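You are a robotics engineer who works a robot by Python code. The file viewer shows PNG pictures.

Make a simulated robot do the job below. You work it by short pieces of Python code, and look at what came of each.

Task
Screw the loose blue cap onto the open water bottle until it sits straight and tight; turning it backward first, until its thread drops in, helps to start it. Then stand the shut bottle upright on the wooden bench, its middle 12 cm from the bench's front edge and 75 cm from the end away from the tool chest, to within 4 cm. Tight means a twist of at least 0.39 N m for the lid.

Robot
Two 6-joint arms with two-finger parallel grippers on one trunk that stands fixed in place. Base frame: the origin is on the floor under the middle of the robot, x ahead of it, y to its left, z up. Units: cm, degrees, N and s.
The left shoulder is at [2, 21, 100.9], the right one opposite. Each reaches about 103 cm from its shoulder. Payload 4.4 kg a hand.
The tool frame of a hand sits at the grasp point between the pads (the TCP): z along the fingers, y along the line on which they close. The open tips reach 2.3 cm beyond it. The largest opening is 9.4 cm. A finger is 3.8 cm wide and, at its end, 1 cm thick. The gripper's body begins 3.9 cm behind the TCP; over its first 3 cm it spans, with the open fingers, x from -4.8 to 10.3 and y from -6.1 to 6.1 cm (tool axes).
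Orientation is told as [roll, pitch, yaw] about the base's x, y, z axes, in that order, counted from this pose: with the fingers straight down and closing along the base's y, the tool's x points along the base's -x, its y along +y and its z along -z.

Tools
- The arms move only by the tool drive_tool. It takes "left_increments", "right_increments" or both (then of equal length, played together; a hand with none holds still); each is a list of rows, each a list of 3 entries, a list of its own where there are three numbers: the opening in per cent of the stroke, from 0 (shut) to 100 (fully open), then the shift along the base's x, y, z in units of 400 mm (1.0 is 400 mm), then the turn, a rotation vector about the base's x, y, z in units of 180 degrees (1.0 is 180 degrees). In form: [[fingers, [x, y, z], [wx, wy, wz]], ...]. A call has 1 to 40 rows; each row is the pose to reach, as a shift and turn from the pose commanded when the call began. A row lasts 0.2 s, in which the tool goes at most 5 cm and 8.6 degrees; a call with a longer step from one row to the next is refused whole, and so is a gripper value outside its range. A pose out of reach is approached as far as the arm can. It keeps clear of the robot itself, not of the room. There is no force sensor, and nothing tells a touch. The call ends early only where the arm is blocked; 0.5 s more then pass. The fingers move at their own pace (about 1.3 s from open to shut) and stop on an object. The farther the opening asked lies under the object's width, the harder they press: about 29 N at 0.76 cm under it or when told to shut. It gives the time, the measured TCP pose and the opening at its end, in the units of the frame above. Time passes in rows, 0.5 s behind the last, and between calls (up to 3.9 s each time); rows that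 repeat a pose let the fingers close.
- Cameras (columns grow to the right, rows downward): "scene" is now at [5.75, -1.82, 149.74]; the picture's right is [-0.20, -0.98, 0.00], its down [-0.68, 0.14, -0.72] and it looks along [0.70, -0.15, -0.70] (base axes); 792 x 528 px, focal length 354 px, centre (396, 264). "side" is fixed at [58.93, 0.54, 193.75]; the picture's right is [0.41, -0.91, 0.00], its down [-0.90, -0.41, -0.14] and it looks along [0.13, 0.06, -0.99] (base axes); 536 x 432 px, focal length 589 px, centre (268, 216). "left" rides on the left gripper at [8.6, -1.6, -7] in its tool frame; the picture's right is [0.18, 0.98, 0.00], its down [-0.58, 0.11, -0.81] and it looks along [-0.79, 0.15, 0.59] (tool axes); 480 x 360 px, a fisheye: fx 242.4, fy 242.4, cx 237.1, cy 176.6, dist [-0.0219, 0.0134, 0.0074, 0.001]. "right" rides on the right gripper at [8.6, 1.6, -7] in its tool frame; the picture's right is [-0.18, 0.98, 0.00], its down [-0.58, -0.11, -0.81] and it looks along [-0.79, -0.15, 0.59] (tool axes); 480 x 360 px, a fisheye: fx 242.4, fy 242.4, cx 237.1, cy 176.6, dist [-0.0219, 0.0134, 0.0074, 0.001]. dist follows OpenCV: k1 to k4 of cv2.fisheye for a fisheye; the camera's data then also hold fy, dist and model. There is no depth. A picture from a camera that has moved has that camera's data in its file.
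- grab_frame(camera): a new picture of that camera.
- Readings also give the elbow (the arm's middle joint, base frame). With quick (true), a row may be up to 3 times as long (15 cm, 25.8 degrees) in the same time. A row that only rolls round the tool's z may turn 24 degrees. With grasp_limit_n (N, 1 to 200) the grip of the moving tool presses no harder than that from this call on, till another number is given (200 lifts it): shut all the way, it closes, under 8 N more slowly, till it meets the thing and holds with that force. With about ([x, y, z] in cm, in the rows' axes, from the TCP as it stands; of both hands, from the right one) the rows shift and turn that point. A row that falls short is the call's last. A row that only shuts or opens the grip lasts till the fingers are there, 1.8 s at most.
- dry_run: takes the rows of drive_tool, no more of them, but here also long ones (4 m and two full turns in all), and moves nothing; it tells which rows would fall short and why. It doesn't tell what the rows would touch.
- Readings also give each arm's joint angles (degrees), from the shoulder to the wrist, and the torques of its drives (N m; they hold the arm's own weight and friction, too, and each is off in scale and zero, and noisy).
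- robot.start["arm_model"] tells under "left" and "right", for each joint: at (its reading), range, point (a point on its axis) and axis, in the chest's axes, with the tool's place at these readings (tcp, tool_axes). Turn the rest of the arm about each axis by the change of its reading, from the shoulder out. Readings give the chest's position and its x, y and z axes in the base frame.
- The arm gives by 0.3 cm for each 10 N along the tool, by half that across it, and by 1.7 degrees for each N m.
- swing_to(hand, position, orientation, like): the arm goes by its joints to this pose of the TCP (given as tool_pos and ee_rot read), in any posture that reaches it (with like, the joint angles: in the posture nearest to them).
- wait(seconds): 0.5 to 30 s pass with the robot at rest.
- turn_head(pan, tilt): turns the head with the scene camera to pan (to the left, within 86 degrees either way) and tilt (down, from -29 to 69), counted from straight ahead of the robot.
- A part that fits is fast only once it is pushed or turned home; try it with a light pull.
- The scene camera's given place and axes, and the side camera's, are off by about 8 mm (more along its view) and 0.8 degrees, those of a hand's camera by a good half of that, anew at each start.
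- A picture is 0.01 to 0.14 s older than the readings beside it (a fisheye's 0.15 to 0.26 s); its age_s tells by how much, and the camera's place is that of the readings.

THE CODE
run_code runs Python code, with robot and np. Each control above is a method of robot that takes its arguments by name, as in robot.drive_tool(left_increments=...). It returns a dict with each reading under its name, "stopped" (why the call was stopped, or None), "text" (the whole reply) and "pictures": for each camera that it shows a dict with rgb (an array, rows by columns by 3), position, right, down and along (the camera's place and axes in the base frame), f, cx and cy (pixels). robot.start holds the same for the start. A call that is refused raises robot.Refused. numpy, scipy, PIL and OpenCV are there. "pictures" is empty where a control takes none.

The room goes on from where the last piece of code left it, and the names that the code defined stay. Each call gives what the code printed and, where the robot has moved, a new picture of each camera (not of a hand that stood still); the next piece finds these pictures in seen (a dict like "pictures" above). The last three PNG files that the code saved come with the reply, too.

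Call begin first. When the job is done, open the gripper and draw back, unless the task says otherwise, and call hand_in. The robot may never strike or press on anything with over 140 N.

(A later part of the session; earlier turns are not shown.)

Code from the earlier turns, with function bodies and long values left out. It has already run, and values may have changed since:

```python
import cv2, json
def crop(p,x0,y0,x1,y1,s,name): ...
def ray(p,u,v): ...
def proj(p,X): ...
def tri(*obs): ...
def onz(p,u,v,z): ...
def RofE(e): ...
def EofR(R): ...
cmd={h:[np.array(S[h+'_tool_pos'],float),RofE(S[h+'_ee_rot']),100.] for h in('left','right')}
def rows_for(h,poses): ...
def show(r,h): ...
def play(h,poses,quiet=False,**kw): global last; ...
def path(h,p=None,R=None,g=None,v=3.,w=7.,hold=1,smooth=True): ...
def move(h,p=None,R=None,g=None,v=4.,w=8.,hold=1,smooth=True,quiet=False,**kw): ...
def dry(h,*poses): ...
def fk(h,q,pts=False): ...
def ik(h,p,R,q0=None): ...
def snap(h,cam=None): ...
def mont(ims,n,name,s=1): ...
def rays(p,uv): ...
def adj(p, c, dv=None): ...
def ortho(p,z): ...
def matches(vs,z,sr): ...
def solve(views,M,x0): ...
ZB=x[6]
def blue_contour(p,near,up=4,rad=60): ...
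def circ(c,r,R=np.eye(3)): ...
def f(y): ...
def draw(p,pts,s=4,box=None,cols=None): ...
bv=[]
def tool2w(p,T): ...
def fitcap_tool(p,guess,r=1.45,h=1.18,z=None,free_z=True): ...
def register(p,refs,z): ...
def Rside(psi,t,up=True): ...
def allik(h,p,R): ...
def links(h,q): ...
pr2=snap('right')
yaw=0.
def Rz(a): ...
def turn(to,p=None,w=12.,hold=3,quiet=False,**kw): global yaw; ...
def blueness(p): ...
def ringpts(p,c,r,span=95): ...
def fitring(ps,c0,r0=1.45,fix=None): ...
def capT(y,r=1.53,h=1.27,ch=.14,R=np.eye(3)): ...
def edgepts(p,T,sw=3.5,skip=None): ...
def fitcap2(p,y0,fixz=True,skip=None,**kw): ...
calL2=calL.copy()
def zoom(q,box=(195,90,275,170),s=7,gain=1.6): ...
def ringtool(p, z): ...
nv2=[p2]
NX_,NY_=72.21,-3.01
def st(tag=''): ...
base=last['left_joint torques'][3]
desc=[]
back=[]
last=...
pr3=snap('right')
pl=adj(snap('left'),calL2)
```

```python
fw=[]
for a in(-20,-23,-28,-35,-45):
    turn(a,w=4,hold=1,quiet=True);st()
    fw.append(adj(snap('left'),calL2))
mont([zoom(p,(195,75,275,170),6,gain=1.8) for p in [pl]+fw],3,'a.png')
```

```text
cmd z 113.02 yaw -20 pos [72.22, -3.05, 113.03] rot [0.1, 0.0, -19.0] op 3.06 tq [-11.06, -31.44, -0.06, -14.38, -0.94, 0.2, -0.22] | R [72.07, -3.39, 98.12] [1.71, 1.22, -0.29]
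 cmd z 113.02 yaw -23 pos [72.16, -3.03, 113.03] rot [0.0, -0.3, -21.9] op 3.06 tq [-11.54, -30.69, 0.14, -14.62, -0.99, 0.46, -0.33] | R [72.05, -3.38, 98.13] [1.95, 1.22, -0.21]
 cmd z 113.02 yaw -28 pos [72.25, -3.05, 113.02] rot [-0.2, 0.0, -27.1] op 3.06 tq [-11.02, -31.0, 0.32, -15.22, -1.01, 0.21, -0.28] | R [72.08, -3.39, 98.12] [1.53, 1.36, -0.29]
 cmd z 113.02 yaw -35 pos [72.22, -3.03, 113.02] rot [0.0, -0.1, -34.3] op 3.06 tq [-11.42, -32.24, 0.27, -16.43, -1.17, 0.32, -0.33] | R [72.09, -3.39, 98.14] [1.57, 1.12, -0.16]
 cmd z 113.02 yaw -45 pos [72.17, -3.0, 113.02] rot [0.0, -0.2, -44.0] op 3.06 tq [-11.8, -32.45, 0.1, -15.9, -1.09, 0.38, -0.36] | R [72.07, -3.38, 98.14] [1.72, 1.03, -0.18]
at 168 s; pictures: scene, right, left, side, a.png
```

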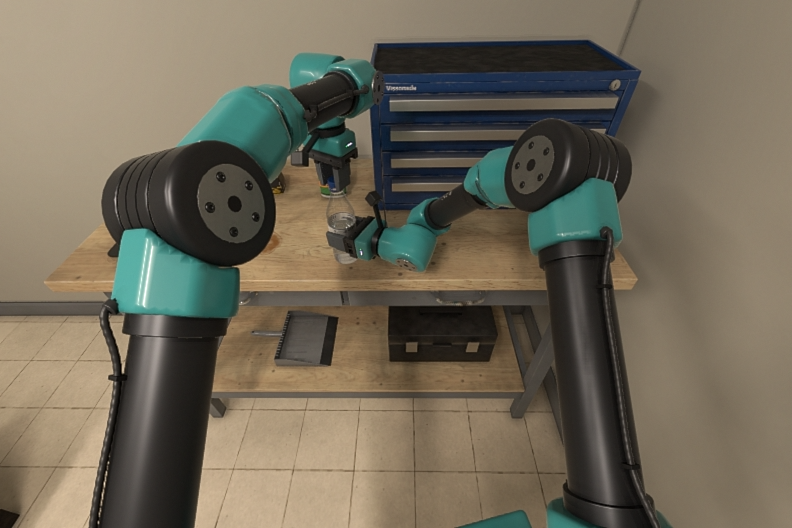

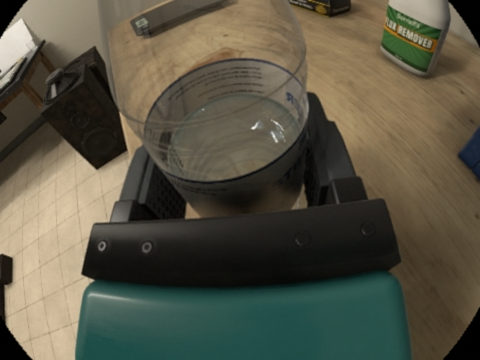

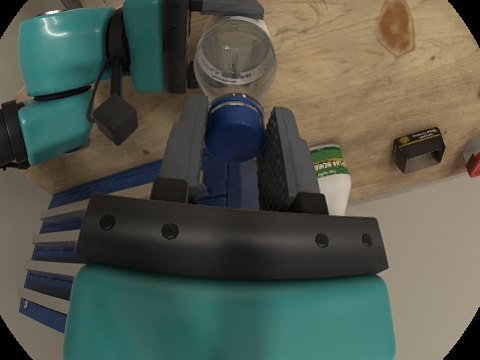

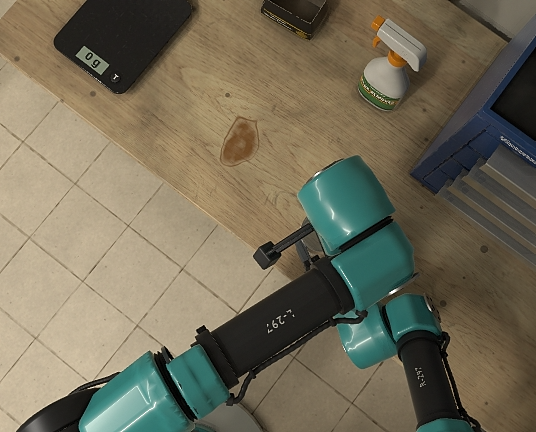

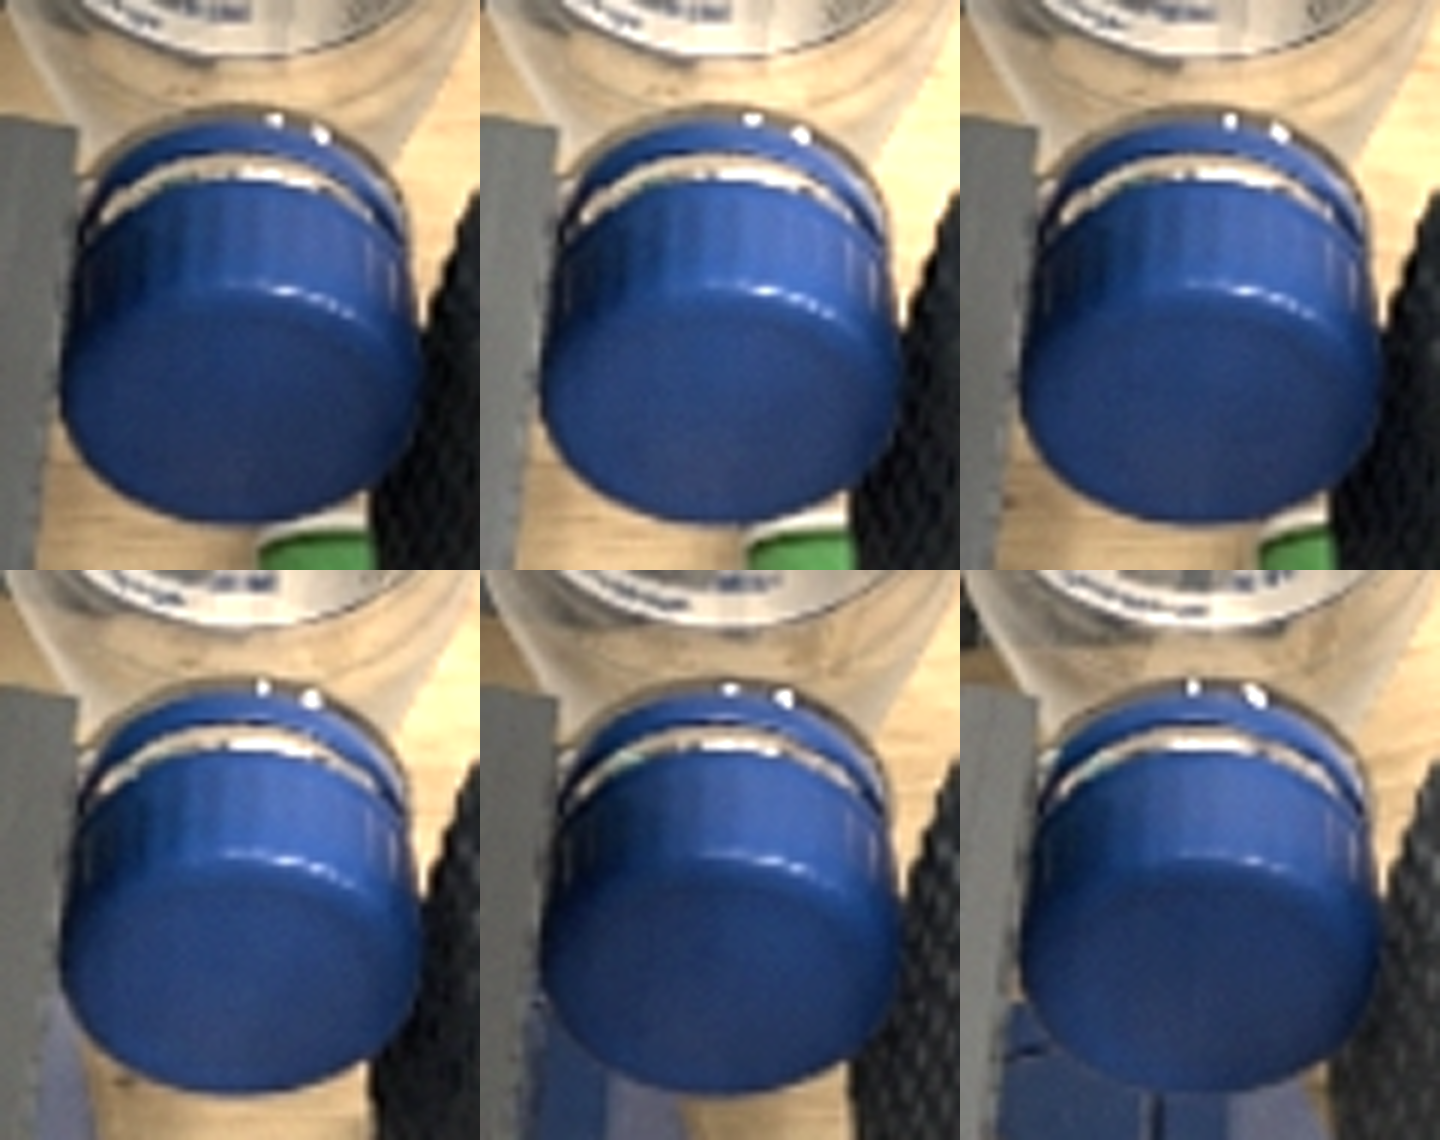

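```python
fw=[];z=112.96
for a in np.arange(-65,-199,-19):
    z-=.017
    turn(a,p=[NX_+.05,NY_,z],w=7,hold=1,quiet=True);st()
    fw.append(adj(snap('left'),calL2))
    if last['left_joint torques'][6]<-.55: break
mont([zoom(p,(195,75,275,170),5,gain=1.8) for p in fw],4,'a.png')
```

```text
cmd z 112.94 yaw -65 pos [72.41, -3.11, 112.99] rot [0.1, 0.1, -64.0] op 3.06 tq [-12.78, -32.32, 0.0, -16.49, -1.09, 0.09, -0.31] | R [72.11, -3.55, 98.04] [1.27, 1.19, -0.3]
 cmd z 112.93 yaw -84 pos [72.44, -3.09, 112.84] rot [0.0, 0.1, -83.0] op 3.06 tq [-11.46, -32.53, 0.19, -15.43, -0.97, 0.32, -0.24] | R [72.09, -3.5, 98.04] [1.49, 1.14, -0.35]
 cmd z 112.91 yaw -103 pos [72.4, -3.06, 112.8] rot [0.2, 0.1, -102.1] op 3.06 tq [-10.91, -31.24, 0.06, -14.72, -0.9, 0.5, -0.32] | R [72.05, -3.34, 98.03] [1.88, 1.22, -0.24]
 cmd z 112.89 yaw -122 pos [72.5, -2.97, 112.98] rot [0.1, 0.1, -121.1] op 3.06 tq [-10.81, -31.28, 0.22, -14.53, -0.88, 0.55, -0.35] | R [72.07, -3.35, 98.02] [1.58, 1.08, -0.23]
 cmd z 112.88 yaw -141 pos [72.53, -2.98, 112.95] rot [0.1, 0.1, -140.4] op 3.06 tq [-10.86, -31.41, 0.24, -14.16, -1.01, 0.29, -0.31] | R [72.07, -3.35, 98.02] [1.55, 1.22, -0.29]
 cmd z 112.86 yaw -160 pos [72.53, -2.97, 112.93] rot [0.1, 0.1, -159.6] op 3.06 tq [-10.74, -31.13, -0.03, -15.14, -0.93, 0.52, -0.29] | R [72.06, -3.34, 98.02] [1.58, 1.18, -0.27]
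 cmd z 112.84 yaw -179 pos [72.33, -3.04, 112.91] rot [0.2, 0.2, -178.3] op 3.06 tq [-10.92, -31.61, -0.05, -13.98, -0.92, 0.39, -0.3] | R [72.04, -3.34, 98.03] [1.92, 1.17, -0.22]
 cmd z 112.82 yaw -198 pos [72.34, -3.07, 112.8] rot [0.0, 0.3, 162.8] op 3.06 tq [-10.89, -31.15, 0.16, -15.05, -0.87, 0.3, -0.36] | R [72.06, -3.36, 98.03] [1.66, 1.12, -0.21]
at 176 s; pictures: scene, left, side, a.png
```

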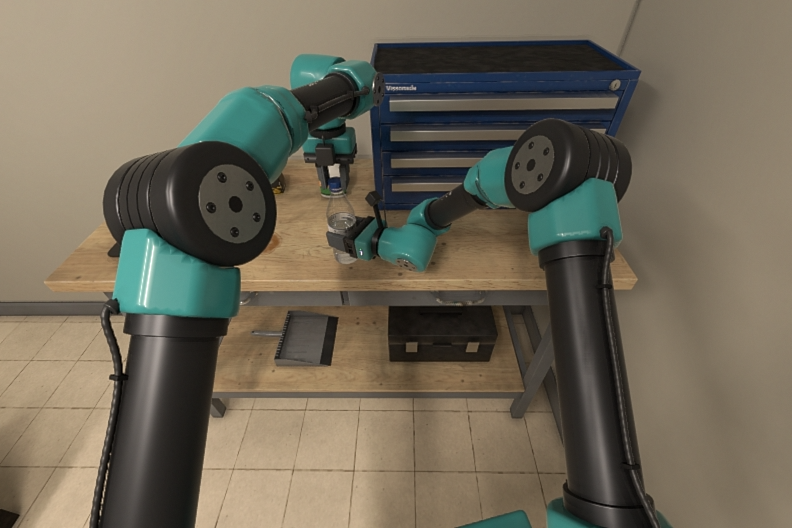

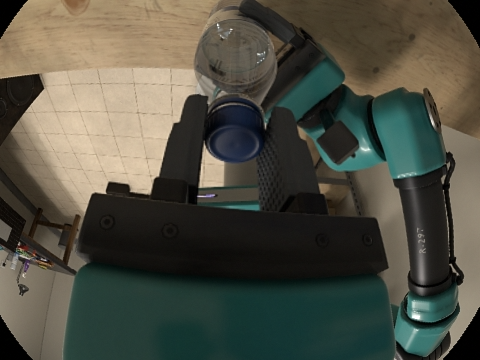

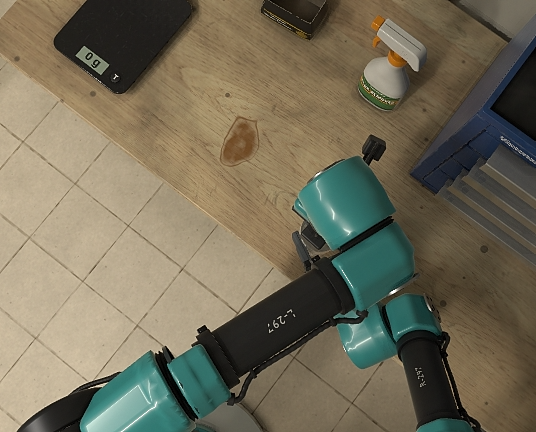

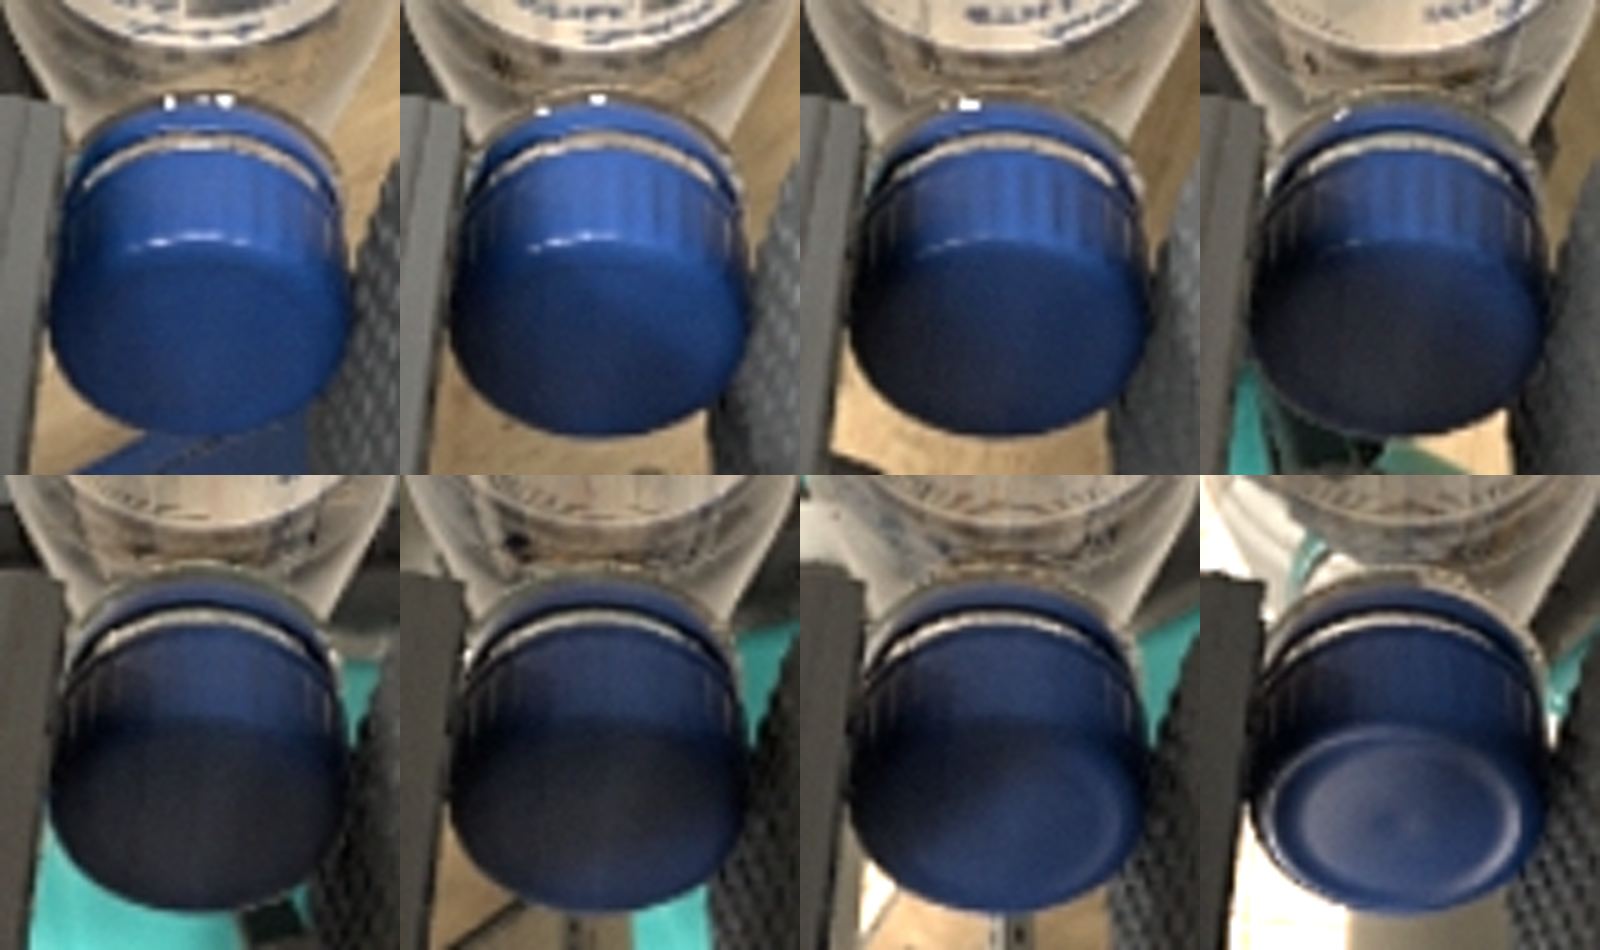

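```python
move('left',g=50,hold=3,quiet=True);st()
move('left',[NX_+.03,NY_,113.0],v=.2,hold=1,quiet=True);st()
rg=[];ys=[]
for a in(-180,-90,0,90,135):
    turn(a,w=12,quiet=True);st();rg.append(adj(snap('left'),calL2));ys.append(a)
mont([zoom(p,(195,75,275,170),6,gain=1.8) for p in rg],3,'a.png')
```

```text
cmd z 112.82 yaw -198 pos [72.31, -3.06, 112.8] rot [0.0, 0.1, 161.8] op 4.67 tq [-10.69, -31.08, 0.29, -15.43, -1.09, 0.02, -0.24] | R [72.1, -3.35, 98.02] [1.33, 1.48, -0.31]
 cmd z 113.00 yaw -198 pos [72.51, -3.01, 113.03] rot [0.0, 0.1, 161.8] op 4.67 tq [-10.99, -31.39, 0.2, -14.7, -1.12, -0.1, -0.31] | R [72.09, -3.35, 98.02] [1.47, 1.5, -0.4]
 cmd z 113.00 yaw -180 pos [72.31, -2.97, 112.97] rot [0.0, 0.3, -180.0] op 4.67 tq [-10.84, -31.09, 0.08, -15.41, -1.11, 0.01, -0.34] | R [72.09, -3.35, 98.02] [1.35, 1.42, -0.34]
 cmd z 113.00 yaw -90 pos [72.21, -2.95, 113.03] rot [0.1, 0.2, -90.1] op 4.67 tq [-10.5, -30.97, 0.48, -15.29, -1.08, 0.06, -0.33] | R [72.09, -3.35, 98.02] [1.33, 1.44, -0.35]
 cmd z 113.00 yaw 0 pos [72.28, -2.92, 112.98] rot [0.2, 0.2, 0.0] op 4.67 tq [-10.63, -30.83, 0.17, -15.35, -1.05, 0.04, -0.35] | R [72.09, -3.35, 98.02] [1.42, 1.43, -0.38]
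 cmd z 113.00 yaw 90 pos [72.36, -2.95, 112.91] rot [0.2, -0.1, 90.1] op 4.67 tq [-10.57, -31.31, -0.13, -14.99, -1.08, -0.04, -0.34] | R [72.09, -3.35, 98.02] [1.33, 1.4, -0.34]
 cmd z 113.00 yaw 135 pos [72.49, -2.97, 112.93] rot [0.2, -0.1, 134.9] op 4.67 tq [-10.69, -31.17, 0.07, -15.21, -1.13, 0.0, -0.35] | R [72.09, -3.35, 98.02] [1.36, 1.41, -0.35]
at 187 s; pictures: scene, right, left, side, a.png
```

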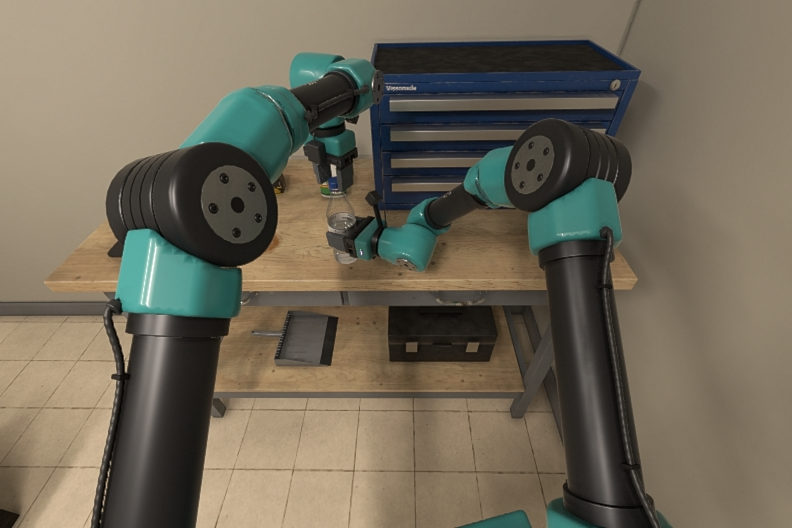

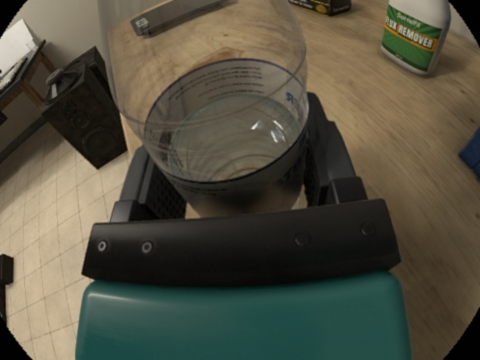

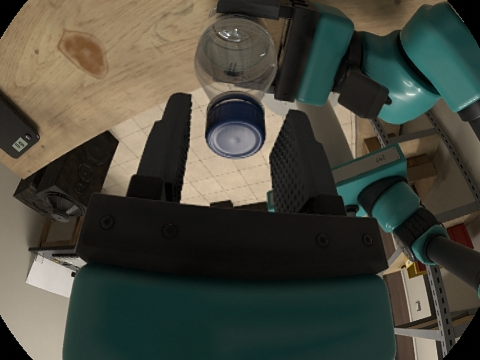

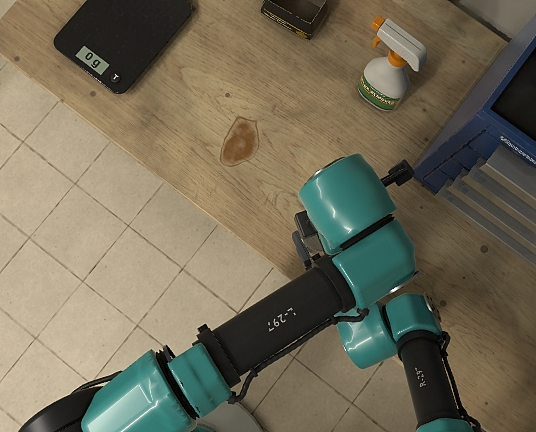

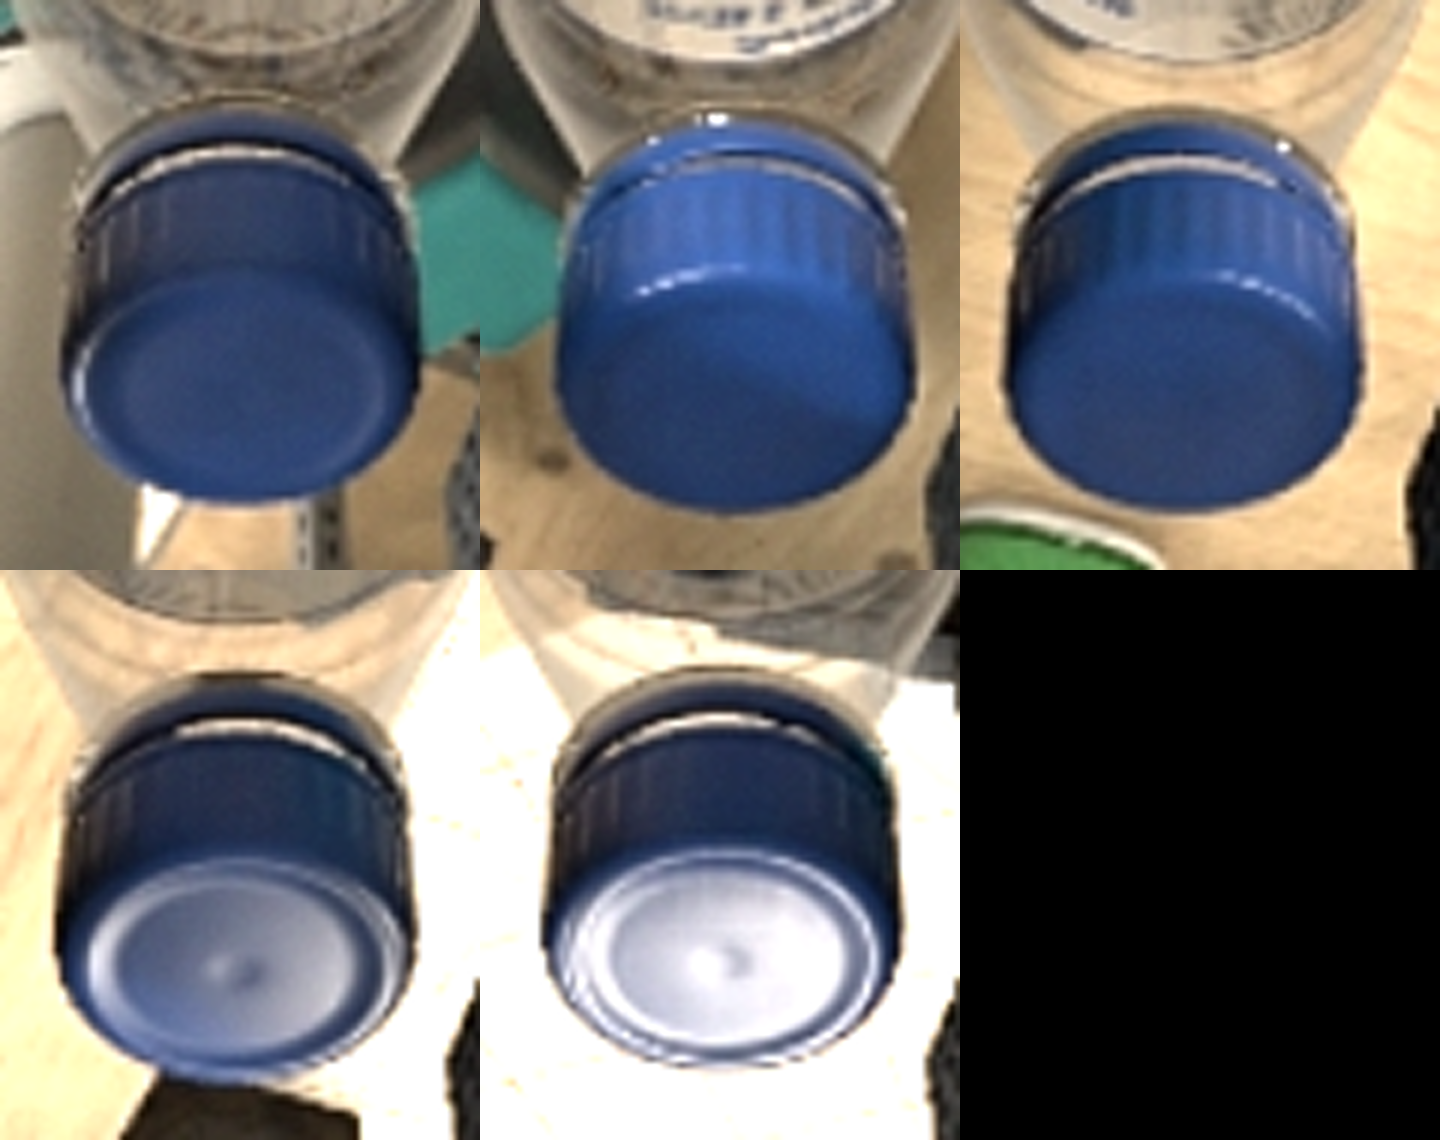

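```python
move('left',g=38,hold=1,quiet=True)
move('left',g=0,hold=6,grasp_limit_n=200,quiet=True);st()
fw=[adj(snap('left'),calL2)];z=112.97
for a in np.arange(120,-199,-15):
    z-=.0125
    turn(a,p=[NX_+.03,NY_,z],w=5,hold=1,quiet=True);st()
    fw.append(adj(snap('left'),calL2))
    if last['left_joint torques'][6]<-.52: break
mont([zoom(p,(195,75,275,170),4,gain=1.8) for p in fw[-15:]],5,'a.png')
```

```text
cmd z 113.00 yaw 135 pos [72.49, -2.97, 112.93] rot [0.2, -0.1, 134.8] op 3.05 tq [-10.46, -31.15, 0.08, -15.42, -1.11, -0.01, -0.32] | R [72.09, -3.34, 98.02] [1.36, 1.4, -0.36]
 cmd z 112.96 yaw 120 pos [72.44, -2.96, 112.92] rot [0.0, 0.1, 120.0] op 3.05 tq [-10.23, -30.47, 0.05, -15.56, -0.97, 0.23, -0.24] | R [72.08, -3.34, 98.02] [1.48, 1.16, -0.23]
 cmd z 112.94 yaw 105 pos [72.29, -2.91, 112.89] rot [-0.2, 0.1, 105.0] op 3.05 tq [-10.21, -29.56, -0.03, -13.85, -0.76, 0.42, -0.33] | R [72.06, -3.33, 98.03] [1.8, 1.21, -0.27]
 cmd z 112.93 yaw 90 pos [72.33, -2.94, 112.87] rot [-0.2, -0.1, 89.8] op 3.05 tq [-10.52, -29.28, 0.1, -13.89, -0.85, 0.24, -0.3] | R [72.07, -3.34, 98.02] [1.63, 1.36, -0.22]
 cmd z 112.92 yaw 75 pos [72.37, -2.99, 112.92] rot [-0.1, -0.1, 74.8] op 3.05 tq [-9.89, -29.7, 0.09, -13.42, -0.96, -0.14, -0.27] | R [72.1, -3.35, 98.02] [1.48, 1.44, -0.38]
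 cmd z 112.91 yaw 60 pos [72.48, -3.12, 112.84] rot [0.0, -0.2, 60.6] op 3.05 tq [-11.13, -30.82, 0.09, -14.56, -0.73, -0.15, -0.59] | R [72.1, -3.39, 98.02] [1.14, 1.33, -0.39]
at 195 s; pictures: scene, left, side, a.png
```

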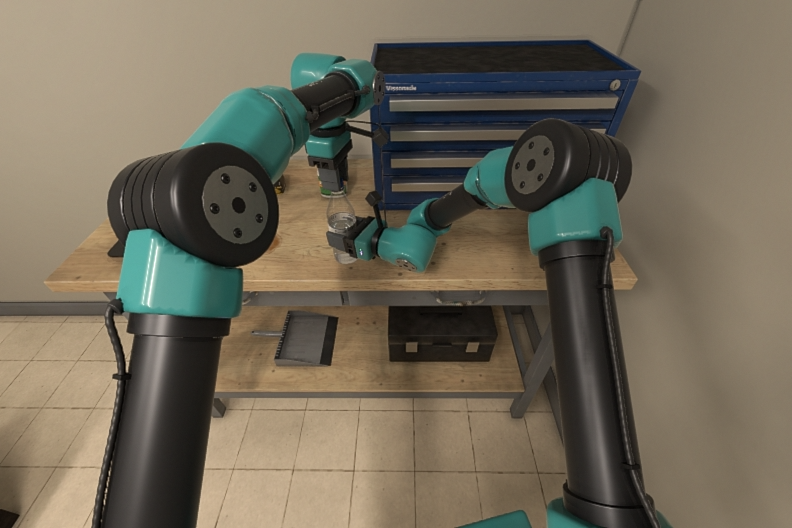

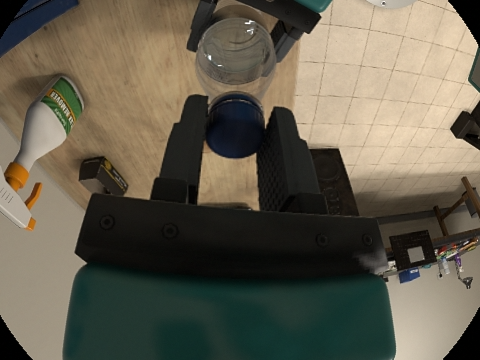

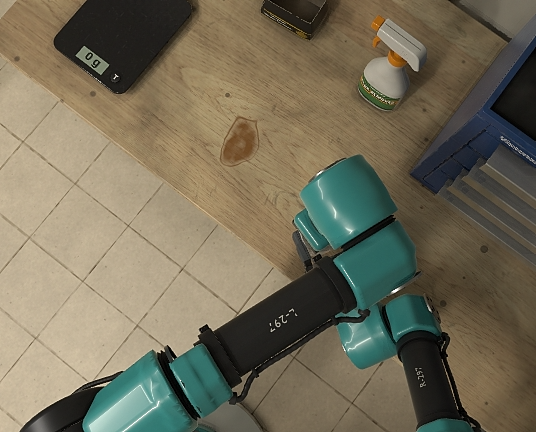

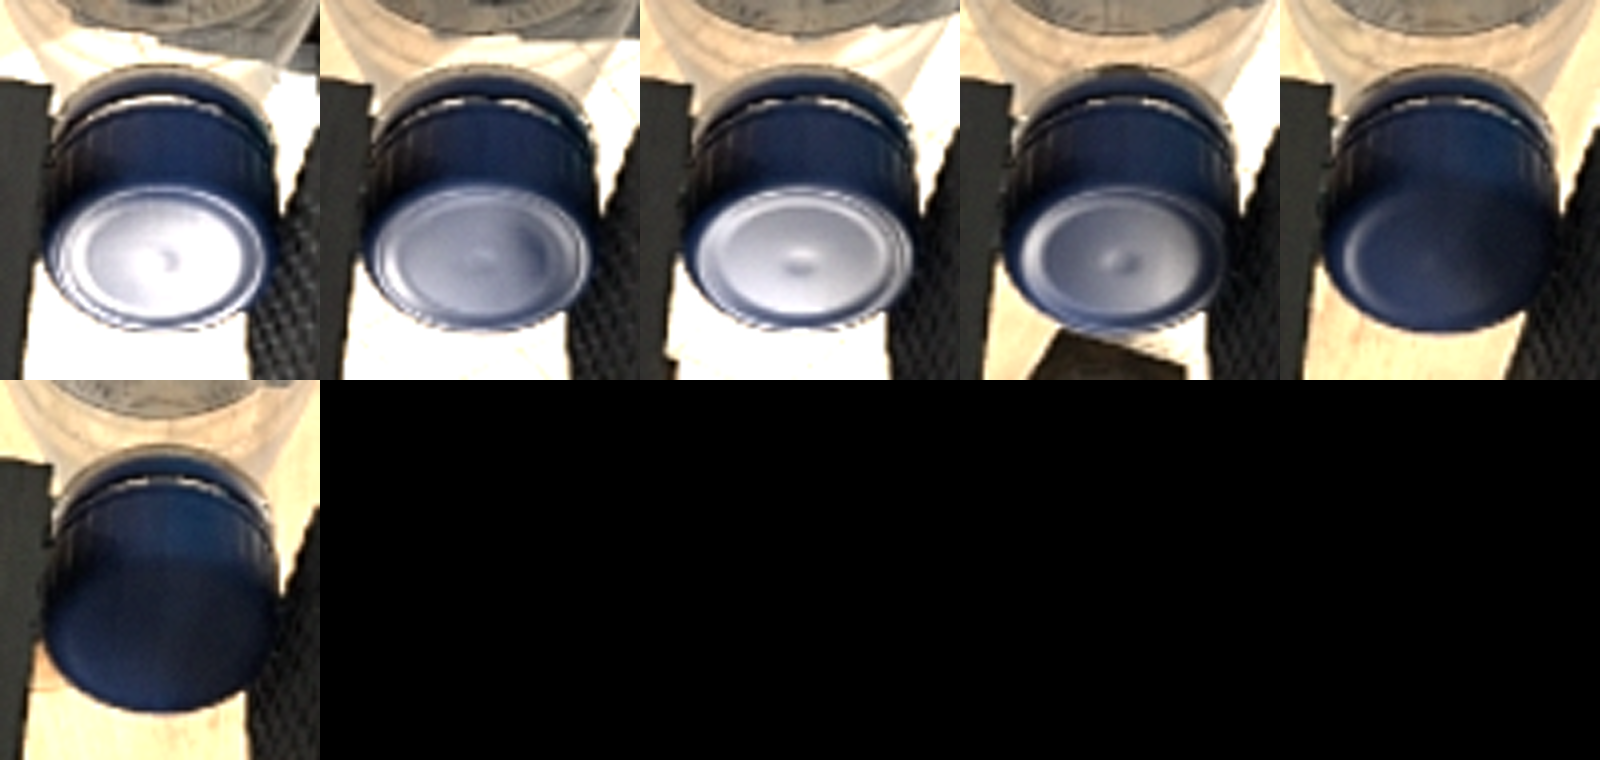

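```python
pra=snap('right')
def tq7(n=3):
    global last
    v=[last['left_joint torques'][6]]
    for i in range(n-1):
        last=robot.wait(seconds=.5);v.append(last['left_joint torques'][6])
    return -(np.mean(v)+.29)
for a in np.arange(57,20,-3):
    turn(a,w=1.5,hold=1,quiet=True);t=tq7();st('twist %.2f'%t)
    if t>.62: break
prb=snap('right');plb=adj(snap('left'),calL2)
mont([pra,prb],2,'a.png',2)
```

```text
twist 0.34 cmd z 112.91 yaw 57 pos [72.3, -2.94, 112.86] rot [-0.1, -0.1, 57.8] op 3.05 tq [-11.18, -31.06, 0.23, -14.86, -0.91, 0.31, -0.61] | R [72.07, -3.38, 98.03] [1.34, 1.49, -0.27]
twist 0.47 cmd z 112.91 yaw 54 pos [72.29, -2.93, 112.86] rot [-0.2, -0.3, 54.9] op 3.05 tq [-11.18, -31.01, 0.25, -14.87, -1.07, 0.29, -0.73] | R [72.08, -3.36, 98.03] [1.32, 1.47, -0.23]
twist 0.54 cmd z 112.91 yaw 51 pos [72.33, -2.96, 112.98] rot [-0.4, -0.3, 51.9] op 3.05 tq [-11.22, -31.35, 0.12, -14.47, -0.96, 0.41, -0.82] | R [72.08, -3.36, 98.04] [1.32, 1.35, -0.17]
twist 0.64 cmd z 112.91 yaw 48 pos [72.34, -2.94, 112.98] rot [-0.3, 0.1, 49.2] op 3.05 tq [-11.4, -31.08, -0.05, -14.75, -0.88, 0.42, -0.93] | R [72.08, -3.36, 98.04] [1.33, 1.42, -0.17]
at 202 s; pictures: scene, right, left, side, a.png
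```

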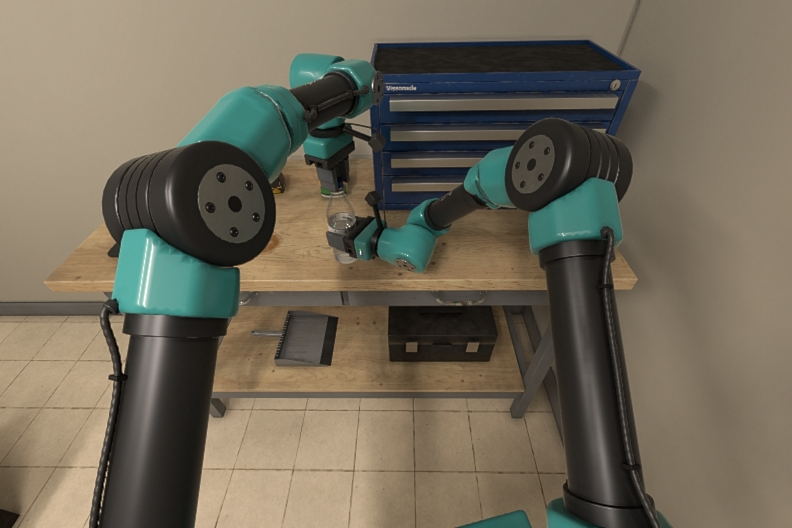

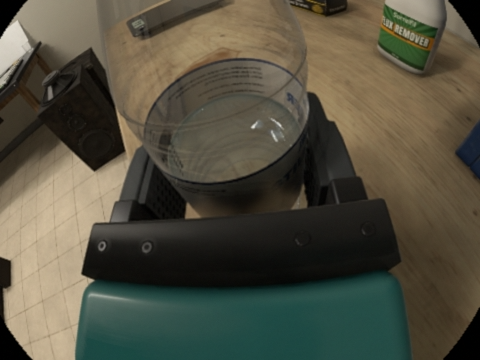

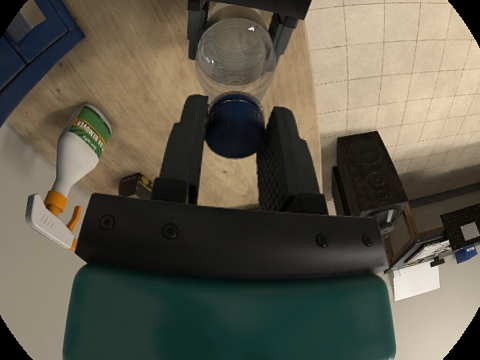

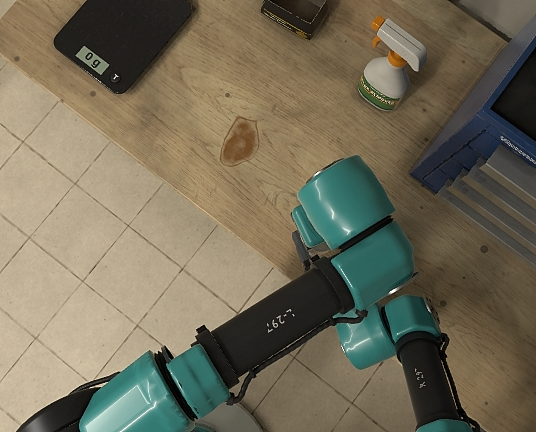

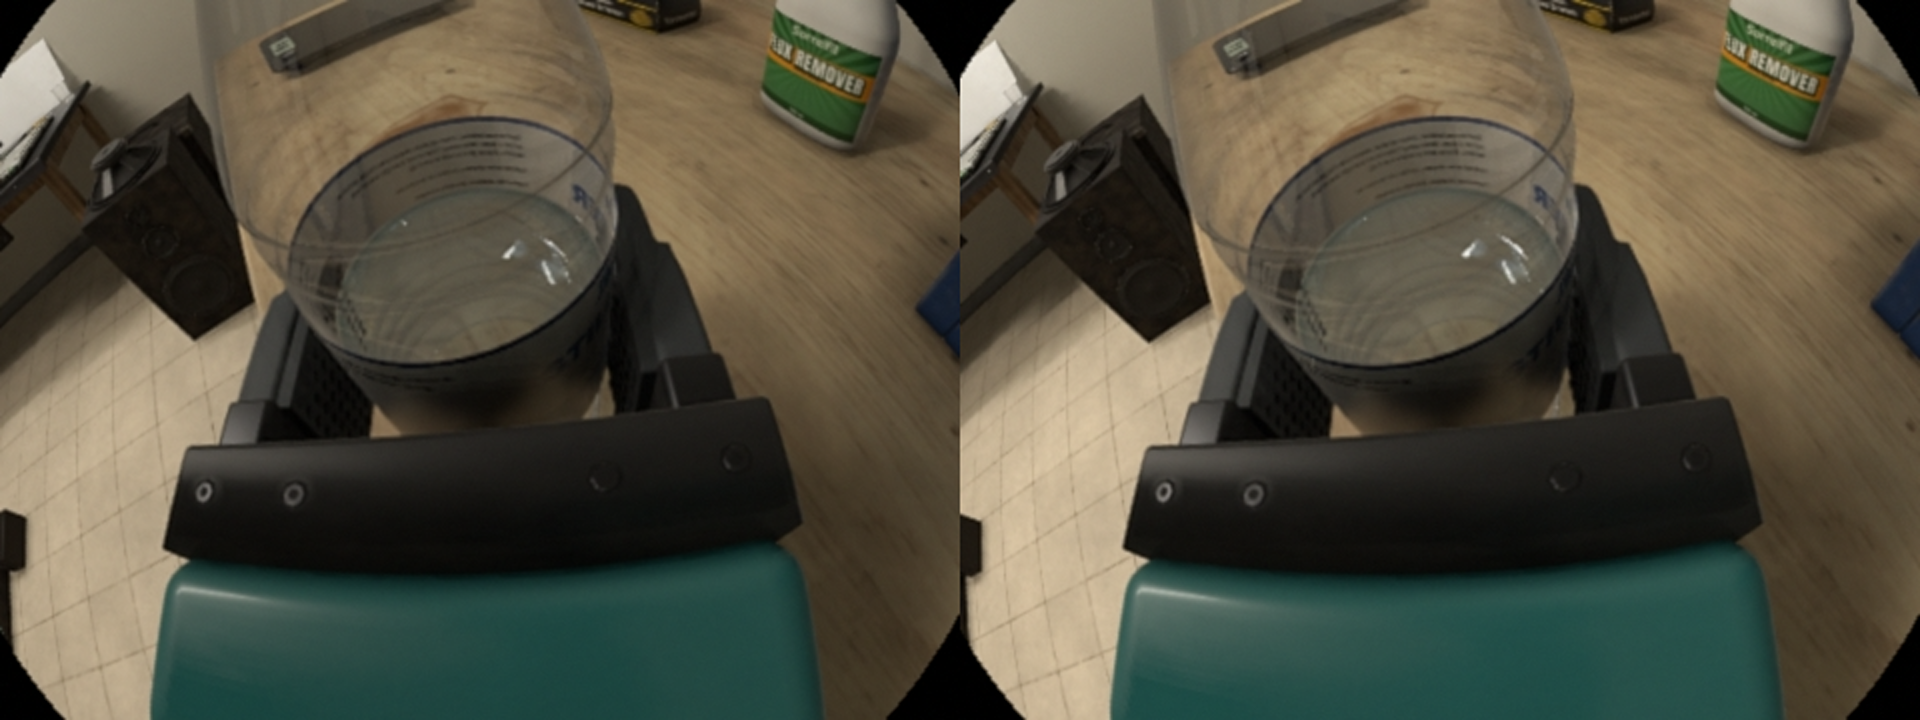

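```python
move('left',g=70,hold=4,quiet=True);st()
ins=[]
for a in(90,0,-90,-180):
    turn(a,w=12,quiet=True);ins.append(adj(snap('left'),calL2))
st()
turn(-60,w=14,quiet=True)
move('left',[NX_,NY_,118],g=100,v=1.5,hold=1,quiet=True)
mont([zoom(p,(195,75,275,170),7,gain=1.6) for p in ins],2,'a.png')
```

```text
cmd z 112.91 yaw 48 pos [72.29, -2.92, 112.97] rot [0.0, 0.2, 48.1] op 6.54 tq [-10.59, -31.23, 0.21, -15.09, -1.06, 0.0, -0.24] | R [72.08, -3.35, 98.03] [1.4, 1.37, -0.32]
 cmd z 112.91 yaw -180 pos [72.41, -3.14, 112.94] rot [-0.1, 0.0, -180.0] op 6.54 tq [-10.61, -31.33, 0.04, -15.43, -1.1, -0.03, -0.23] | R [72.08, -3.35, 98.03] [1.36, 1.35, -0.37]
at 216 s; pictures: scene, right, left, side, a.png
```

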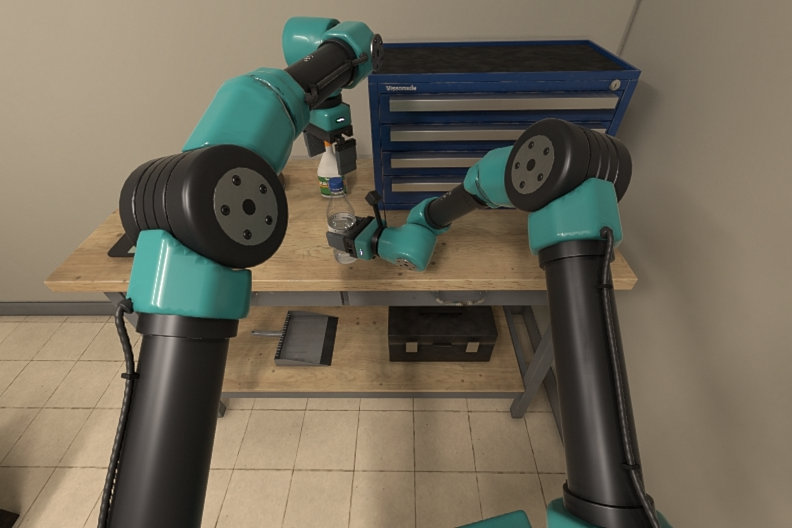

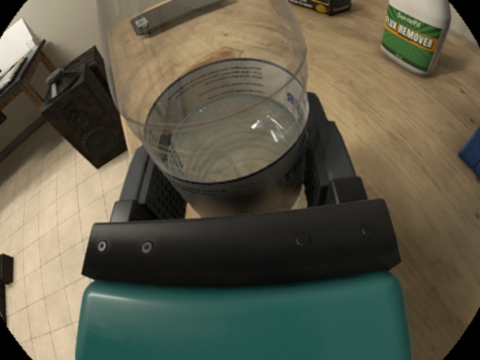

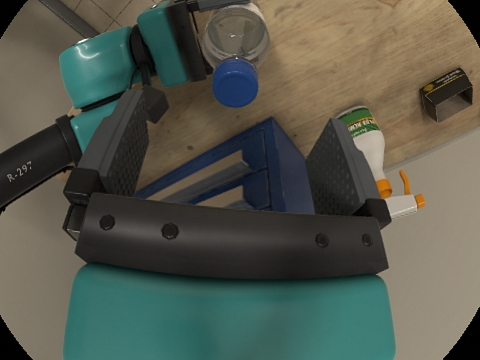

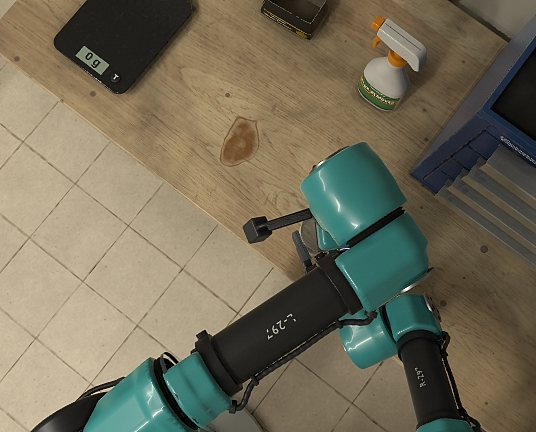

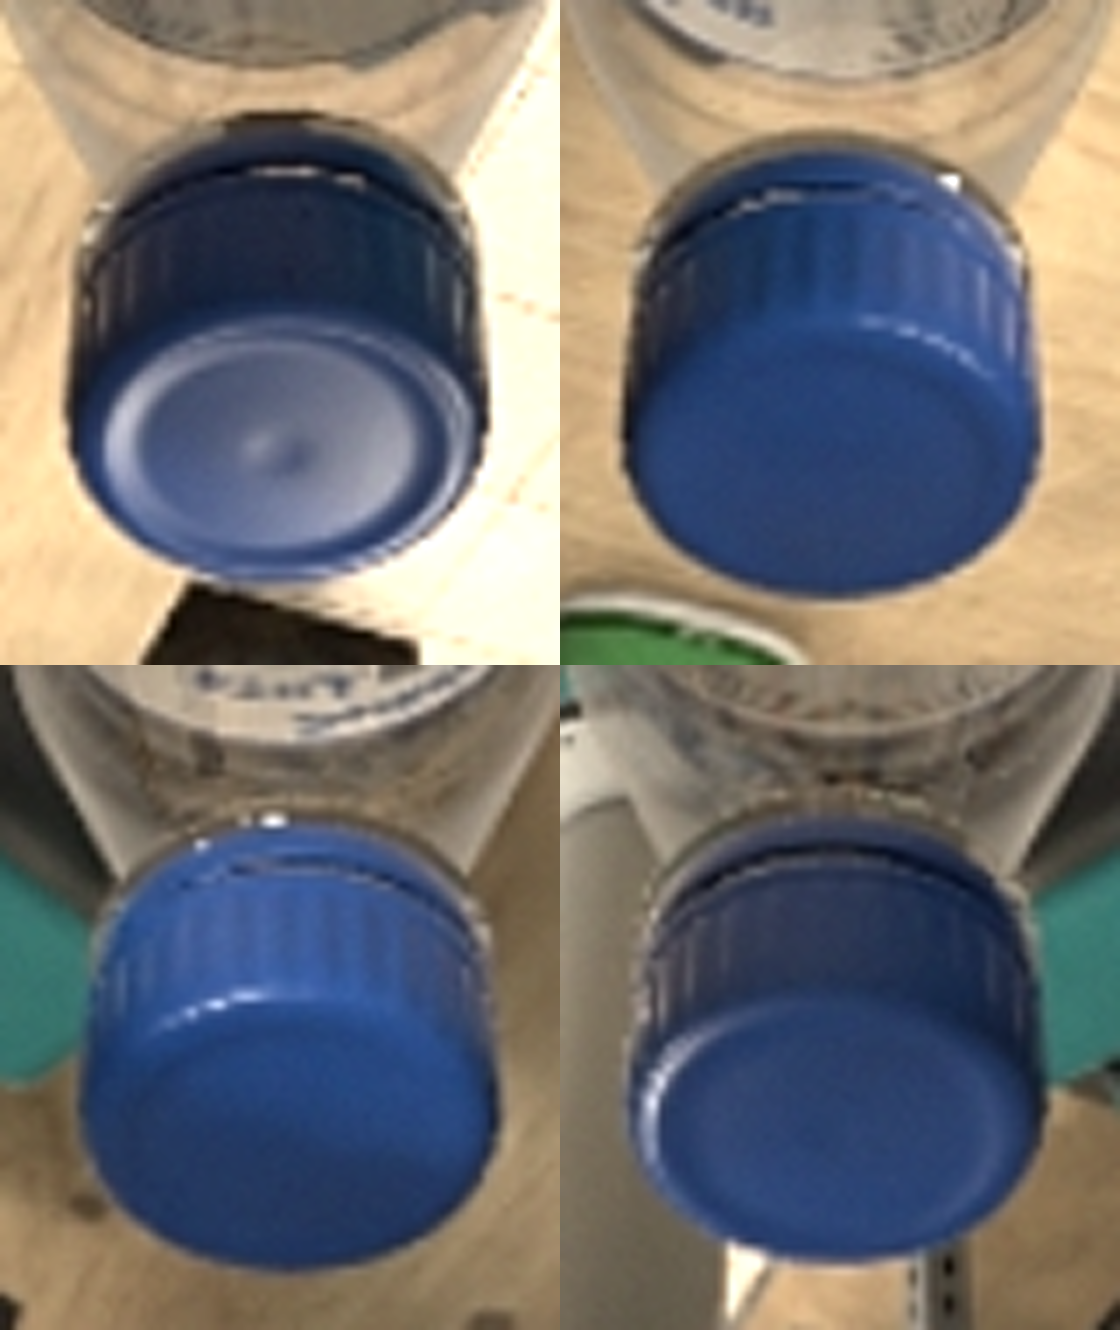

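```python
move('left',[66,12,120],v=3,hold=0,quiet=True)
move('left',[66,55,112],Rz(30),v=4,hold=3);yaw=30
e1=adj(snap('left'),calL2)
move('left',[68,62,108],Rz(0),v=3,hold=3);yaw=0
e2=adj(snap('left'),calL2)
def ortho2(p,x0,x1,y0,y1,res=.05,z=ZB):
    gx,gy=np.meshgrid(np.arange(x0,x1,res),np.arange(y0,y1,res))
    uv=proj(p,np.stack([gx,gy,np.full_like(gx,z)],-1)).astype(np.float32)
    a=cv2.remap(p['rgb'],uv[...,0],uv[...,1],cv2.INTER_CUBIC)
    for x in range(int(np.ceil(x0/5))*5,x1,5):
        a[::4,int((x-x0)/res)]=(255,0,0);cv2.putText(a,str(x),(int((x-x0)/res)+2,14),0,.5,(255,255,0),1)
    for y in range(int(np.ceil(y0/5))*5,y1,5):
        a[int((y-y0)/res),::4]=(255,0,0);cv2.putText(a,str(y),(2,int((y-y0)/res)-2),0,.5,(255,255,0),1)
    return a
mont([ortho2(p,68,96,48,76,.04) for p in(e1,e2)],2,'a.png')
mont([ortho2(p,55,80,-30,20,.06) for p in(bv[0],bv[1],ins[3])],3,'b.png')
```

```text
left t 222.0 pos [65.97, 55.03, 112.02] rot [-0.2, 0.0, 29.9] open 9.42 q [13.4, 34.5, 0.0, 61.6, -19.7, 79.6, 19.3] tq [-9.49, -29.93, 0.14, -14.74, -1.11, -0.04, -0.28] stop None
left t 223.9 pos [68.17, 62.05, 107.96] rot [-0.1, 0.0, 0.0] open 9.42 q [19.3, 43.9, 0.0, 46.1, -18.9, 83.5, -18.3] tq [-10.12, -33.06, 0.11, -14.84, -1.11, -0.07, -0.22] stop None
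at 224 s; pictures: scene, left, side, a.png, b.png
```

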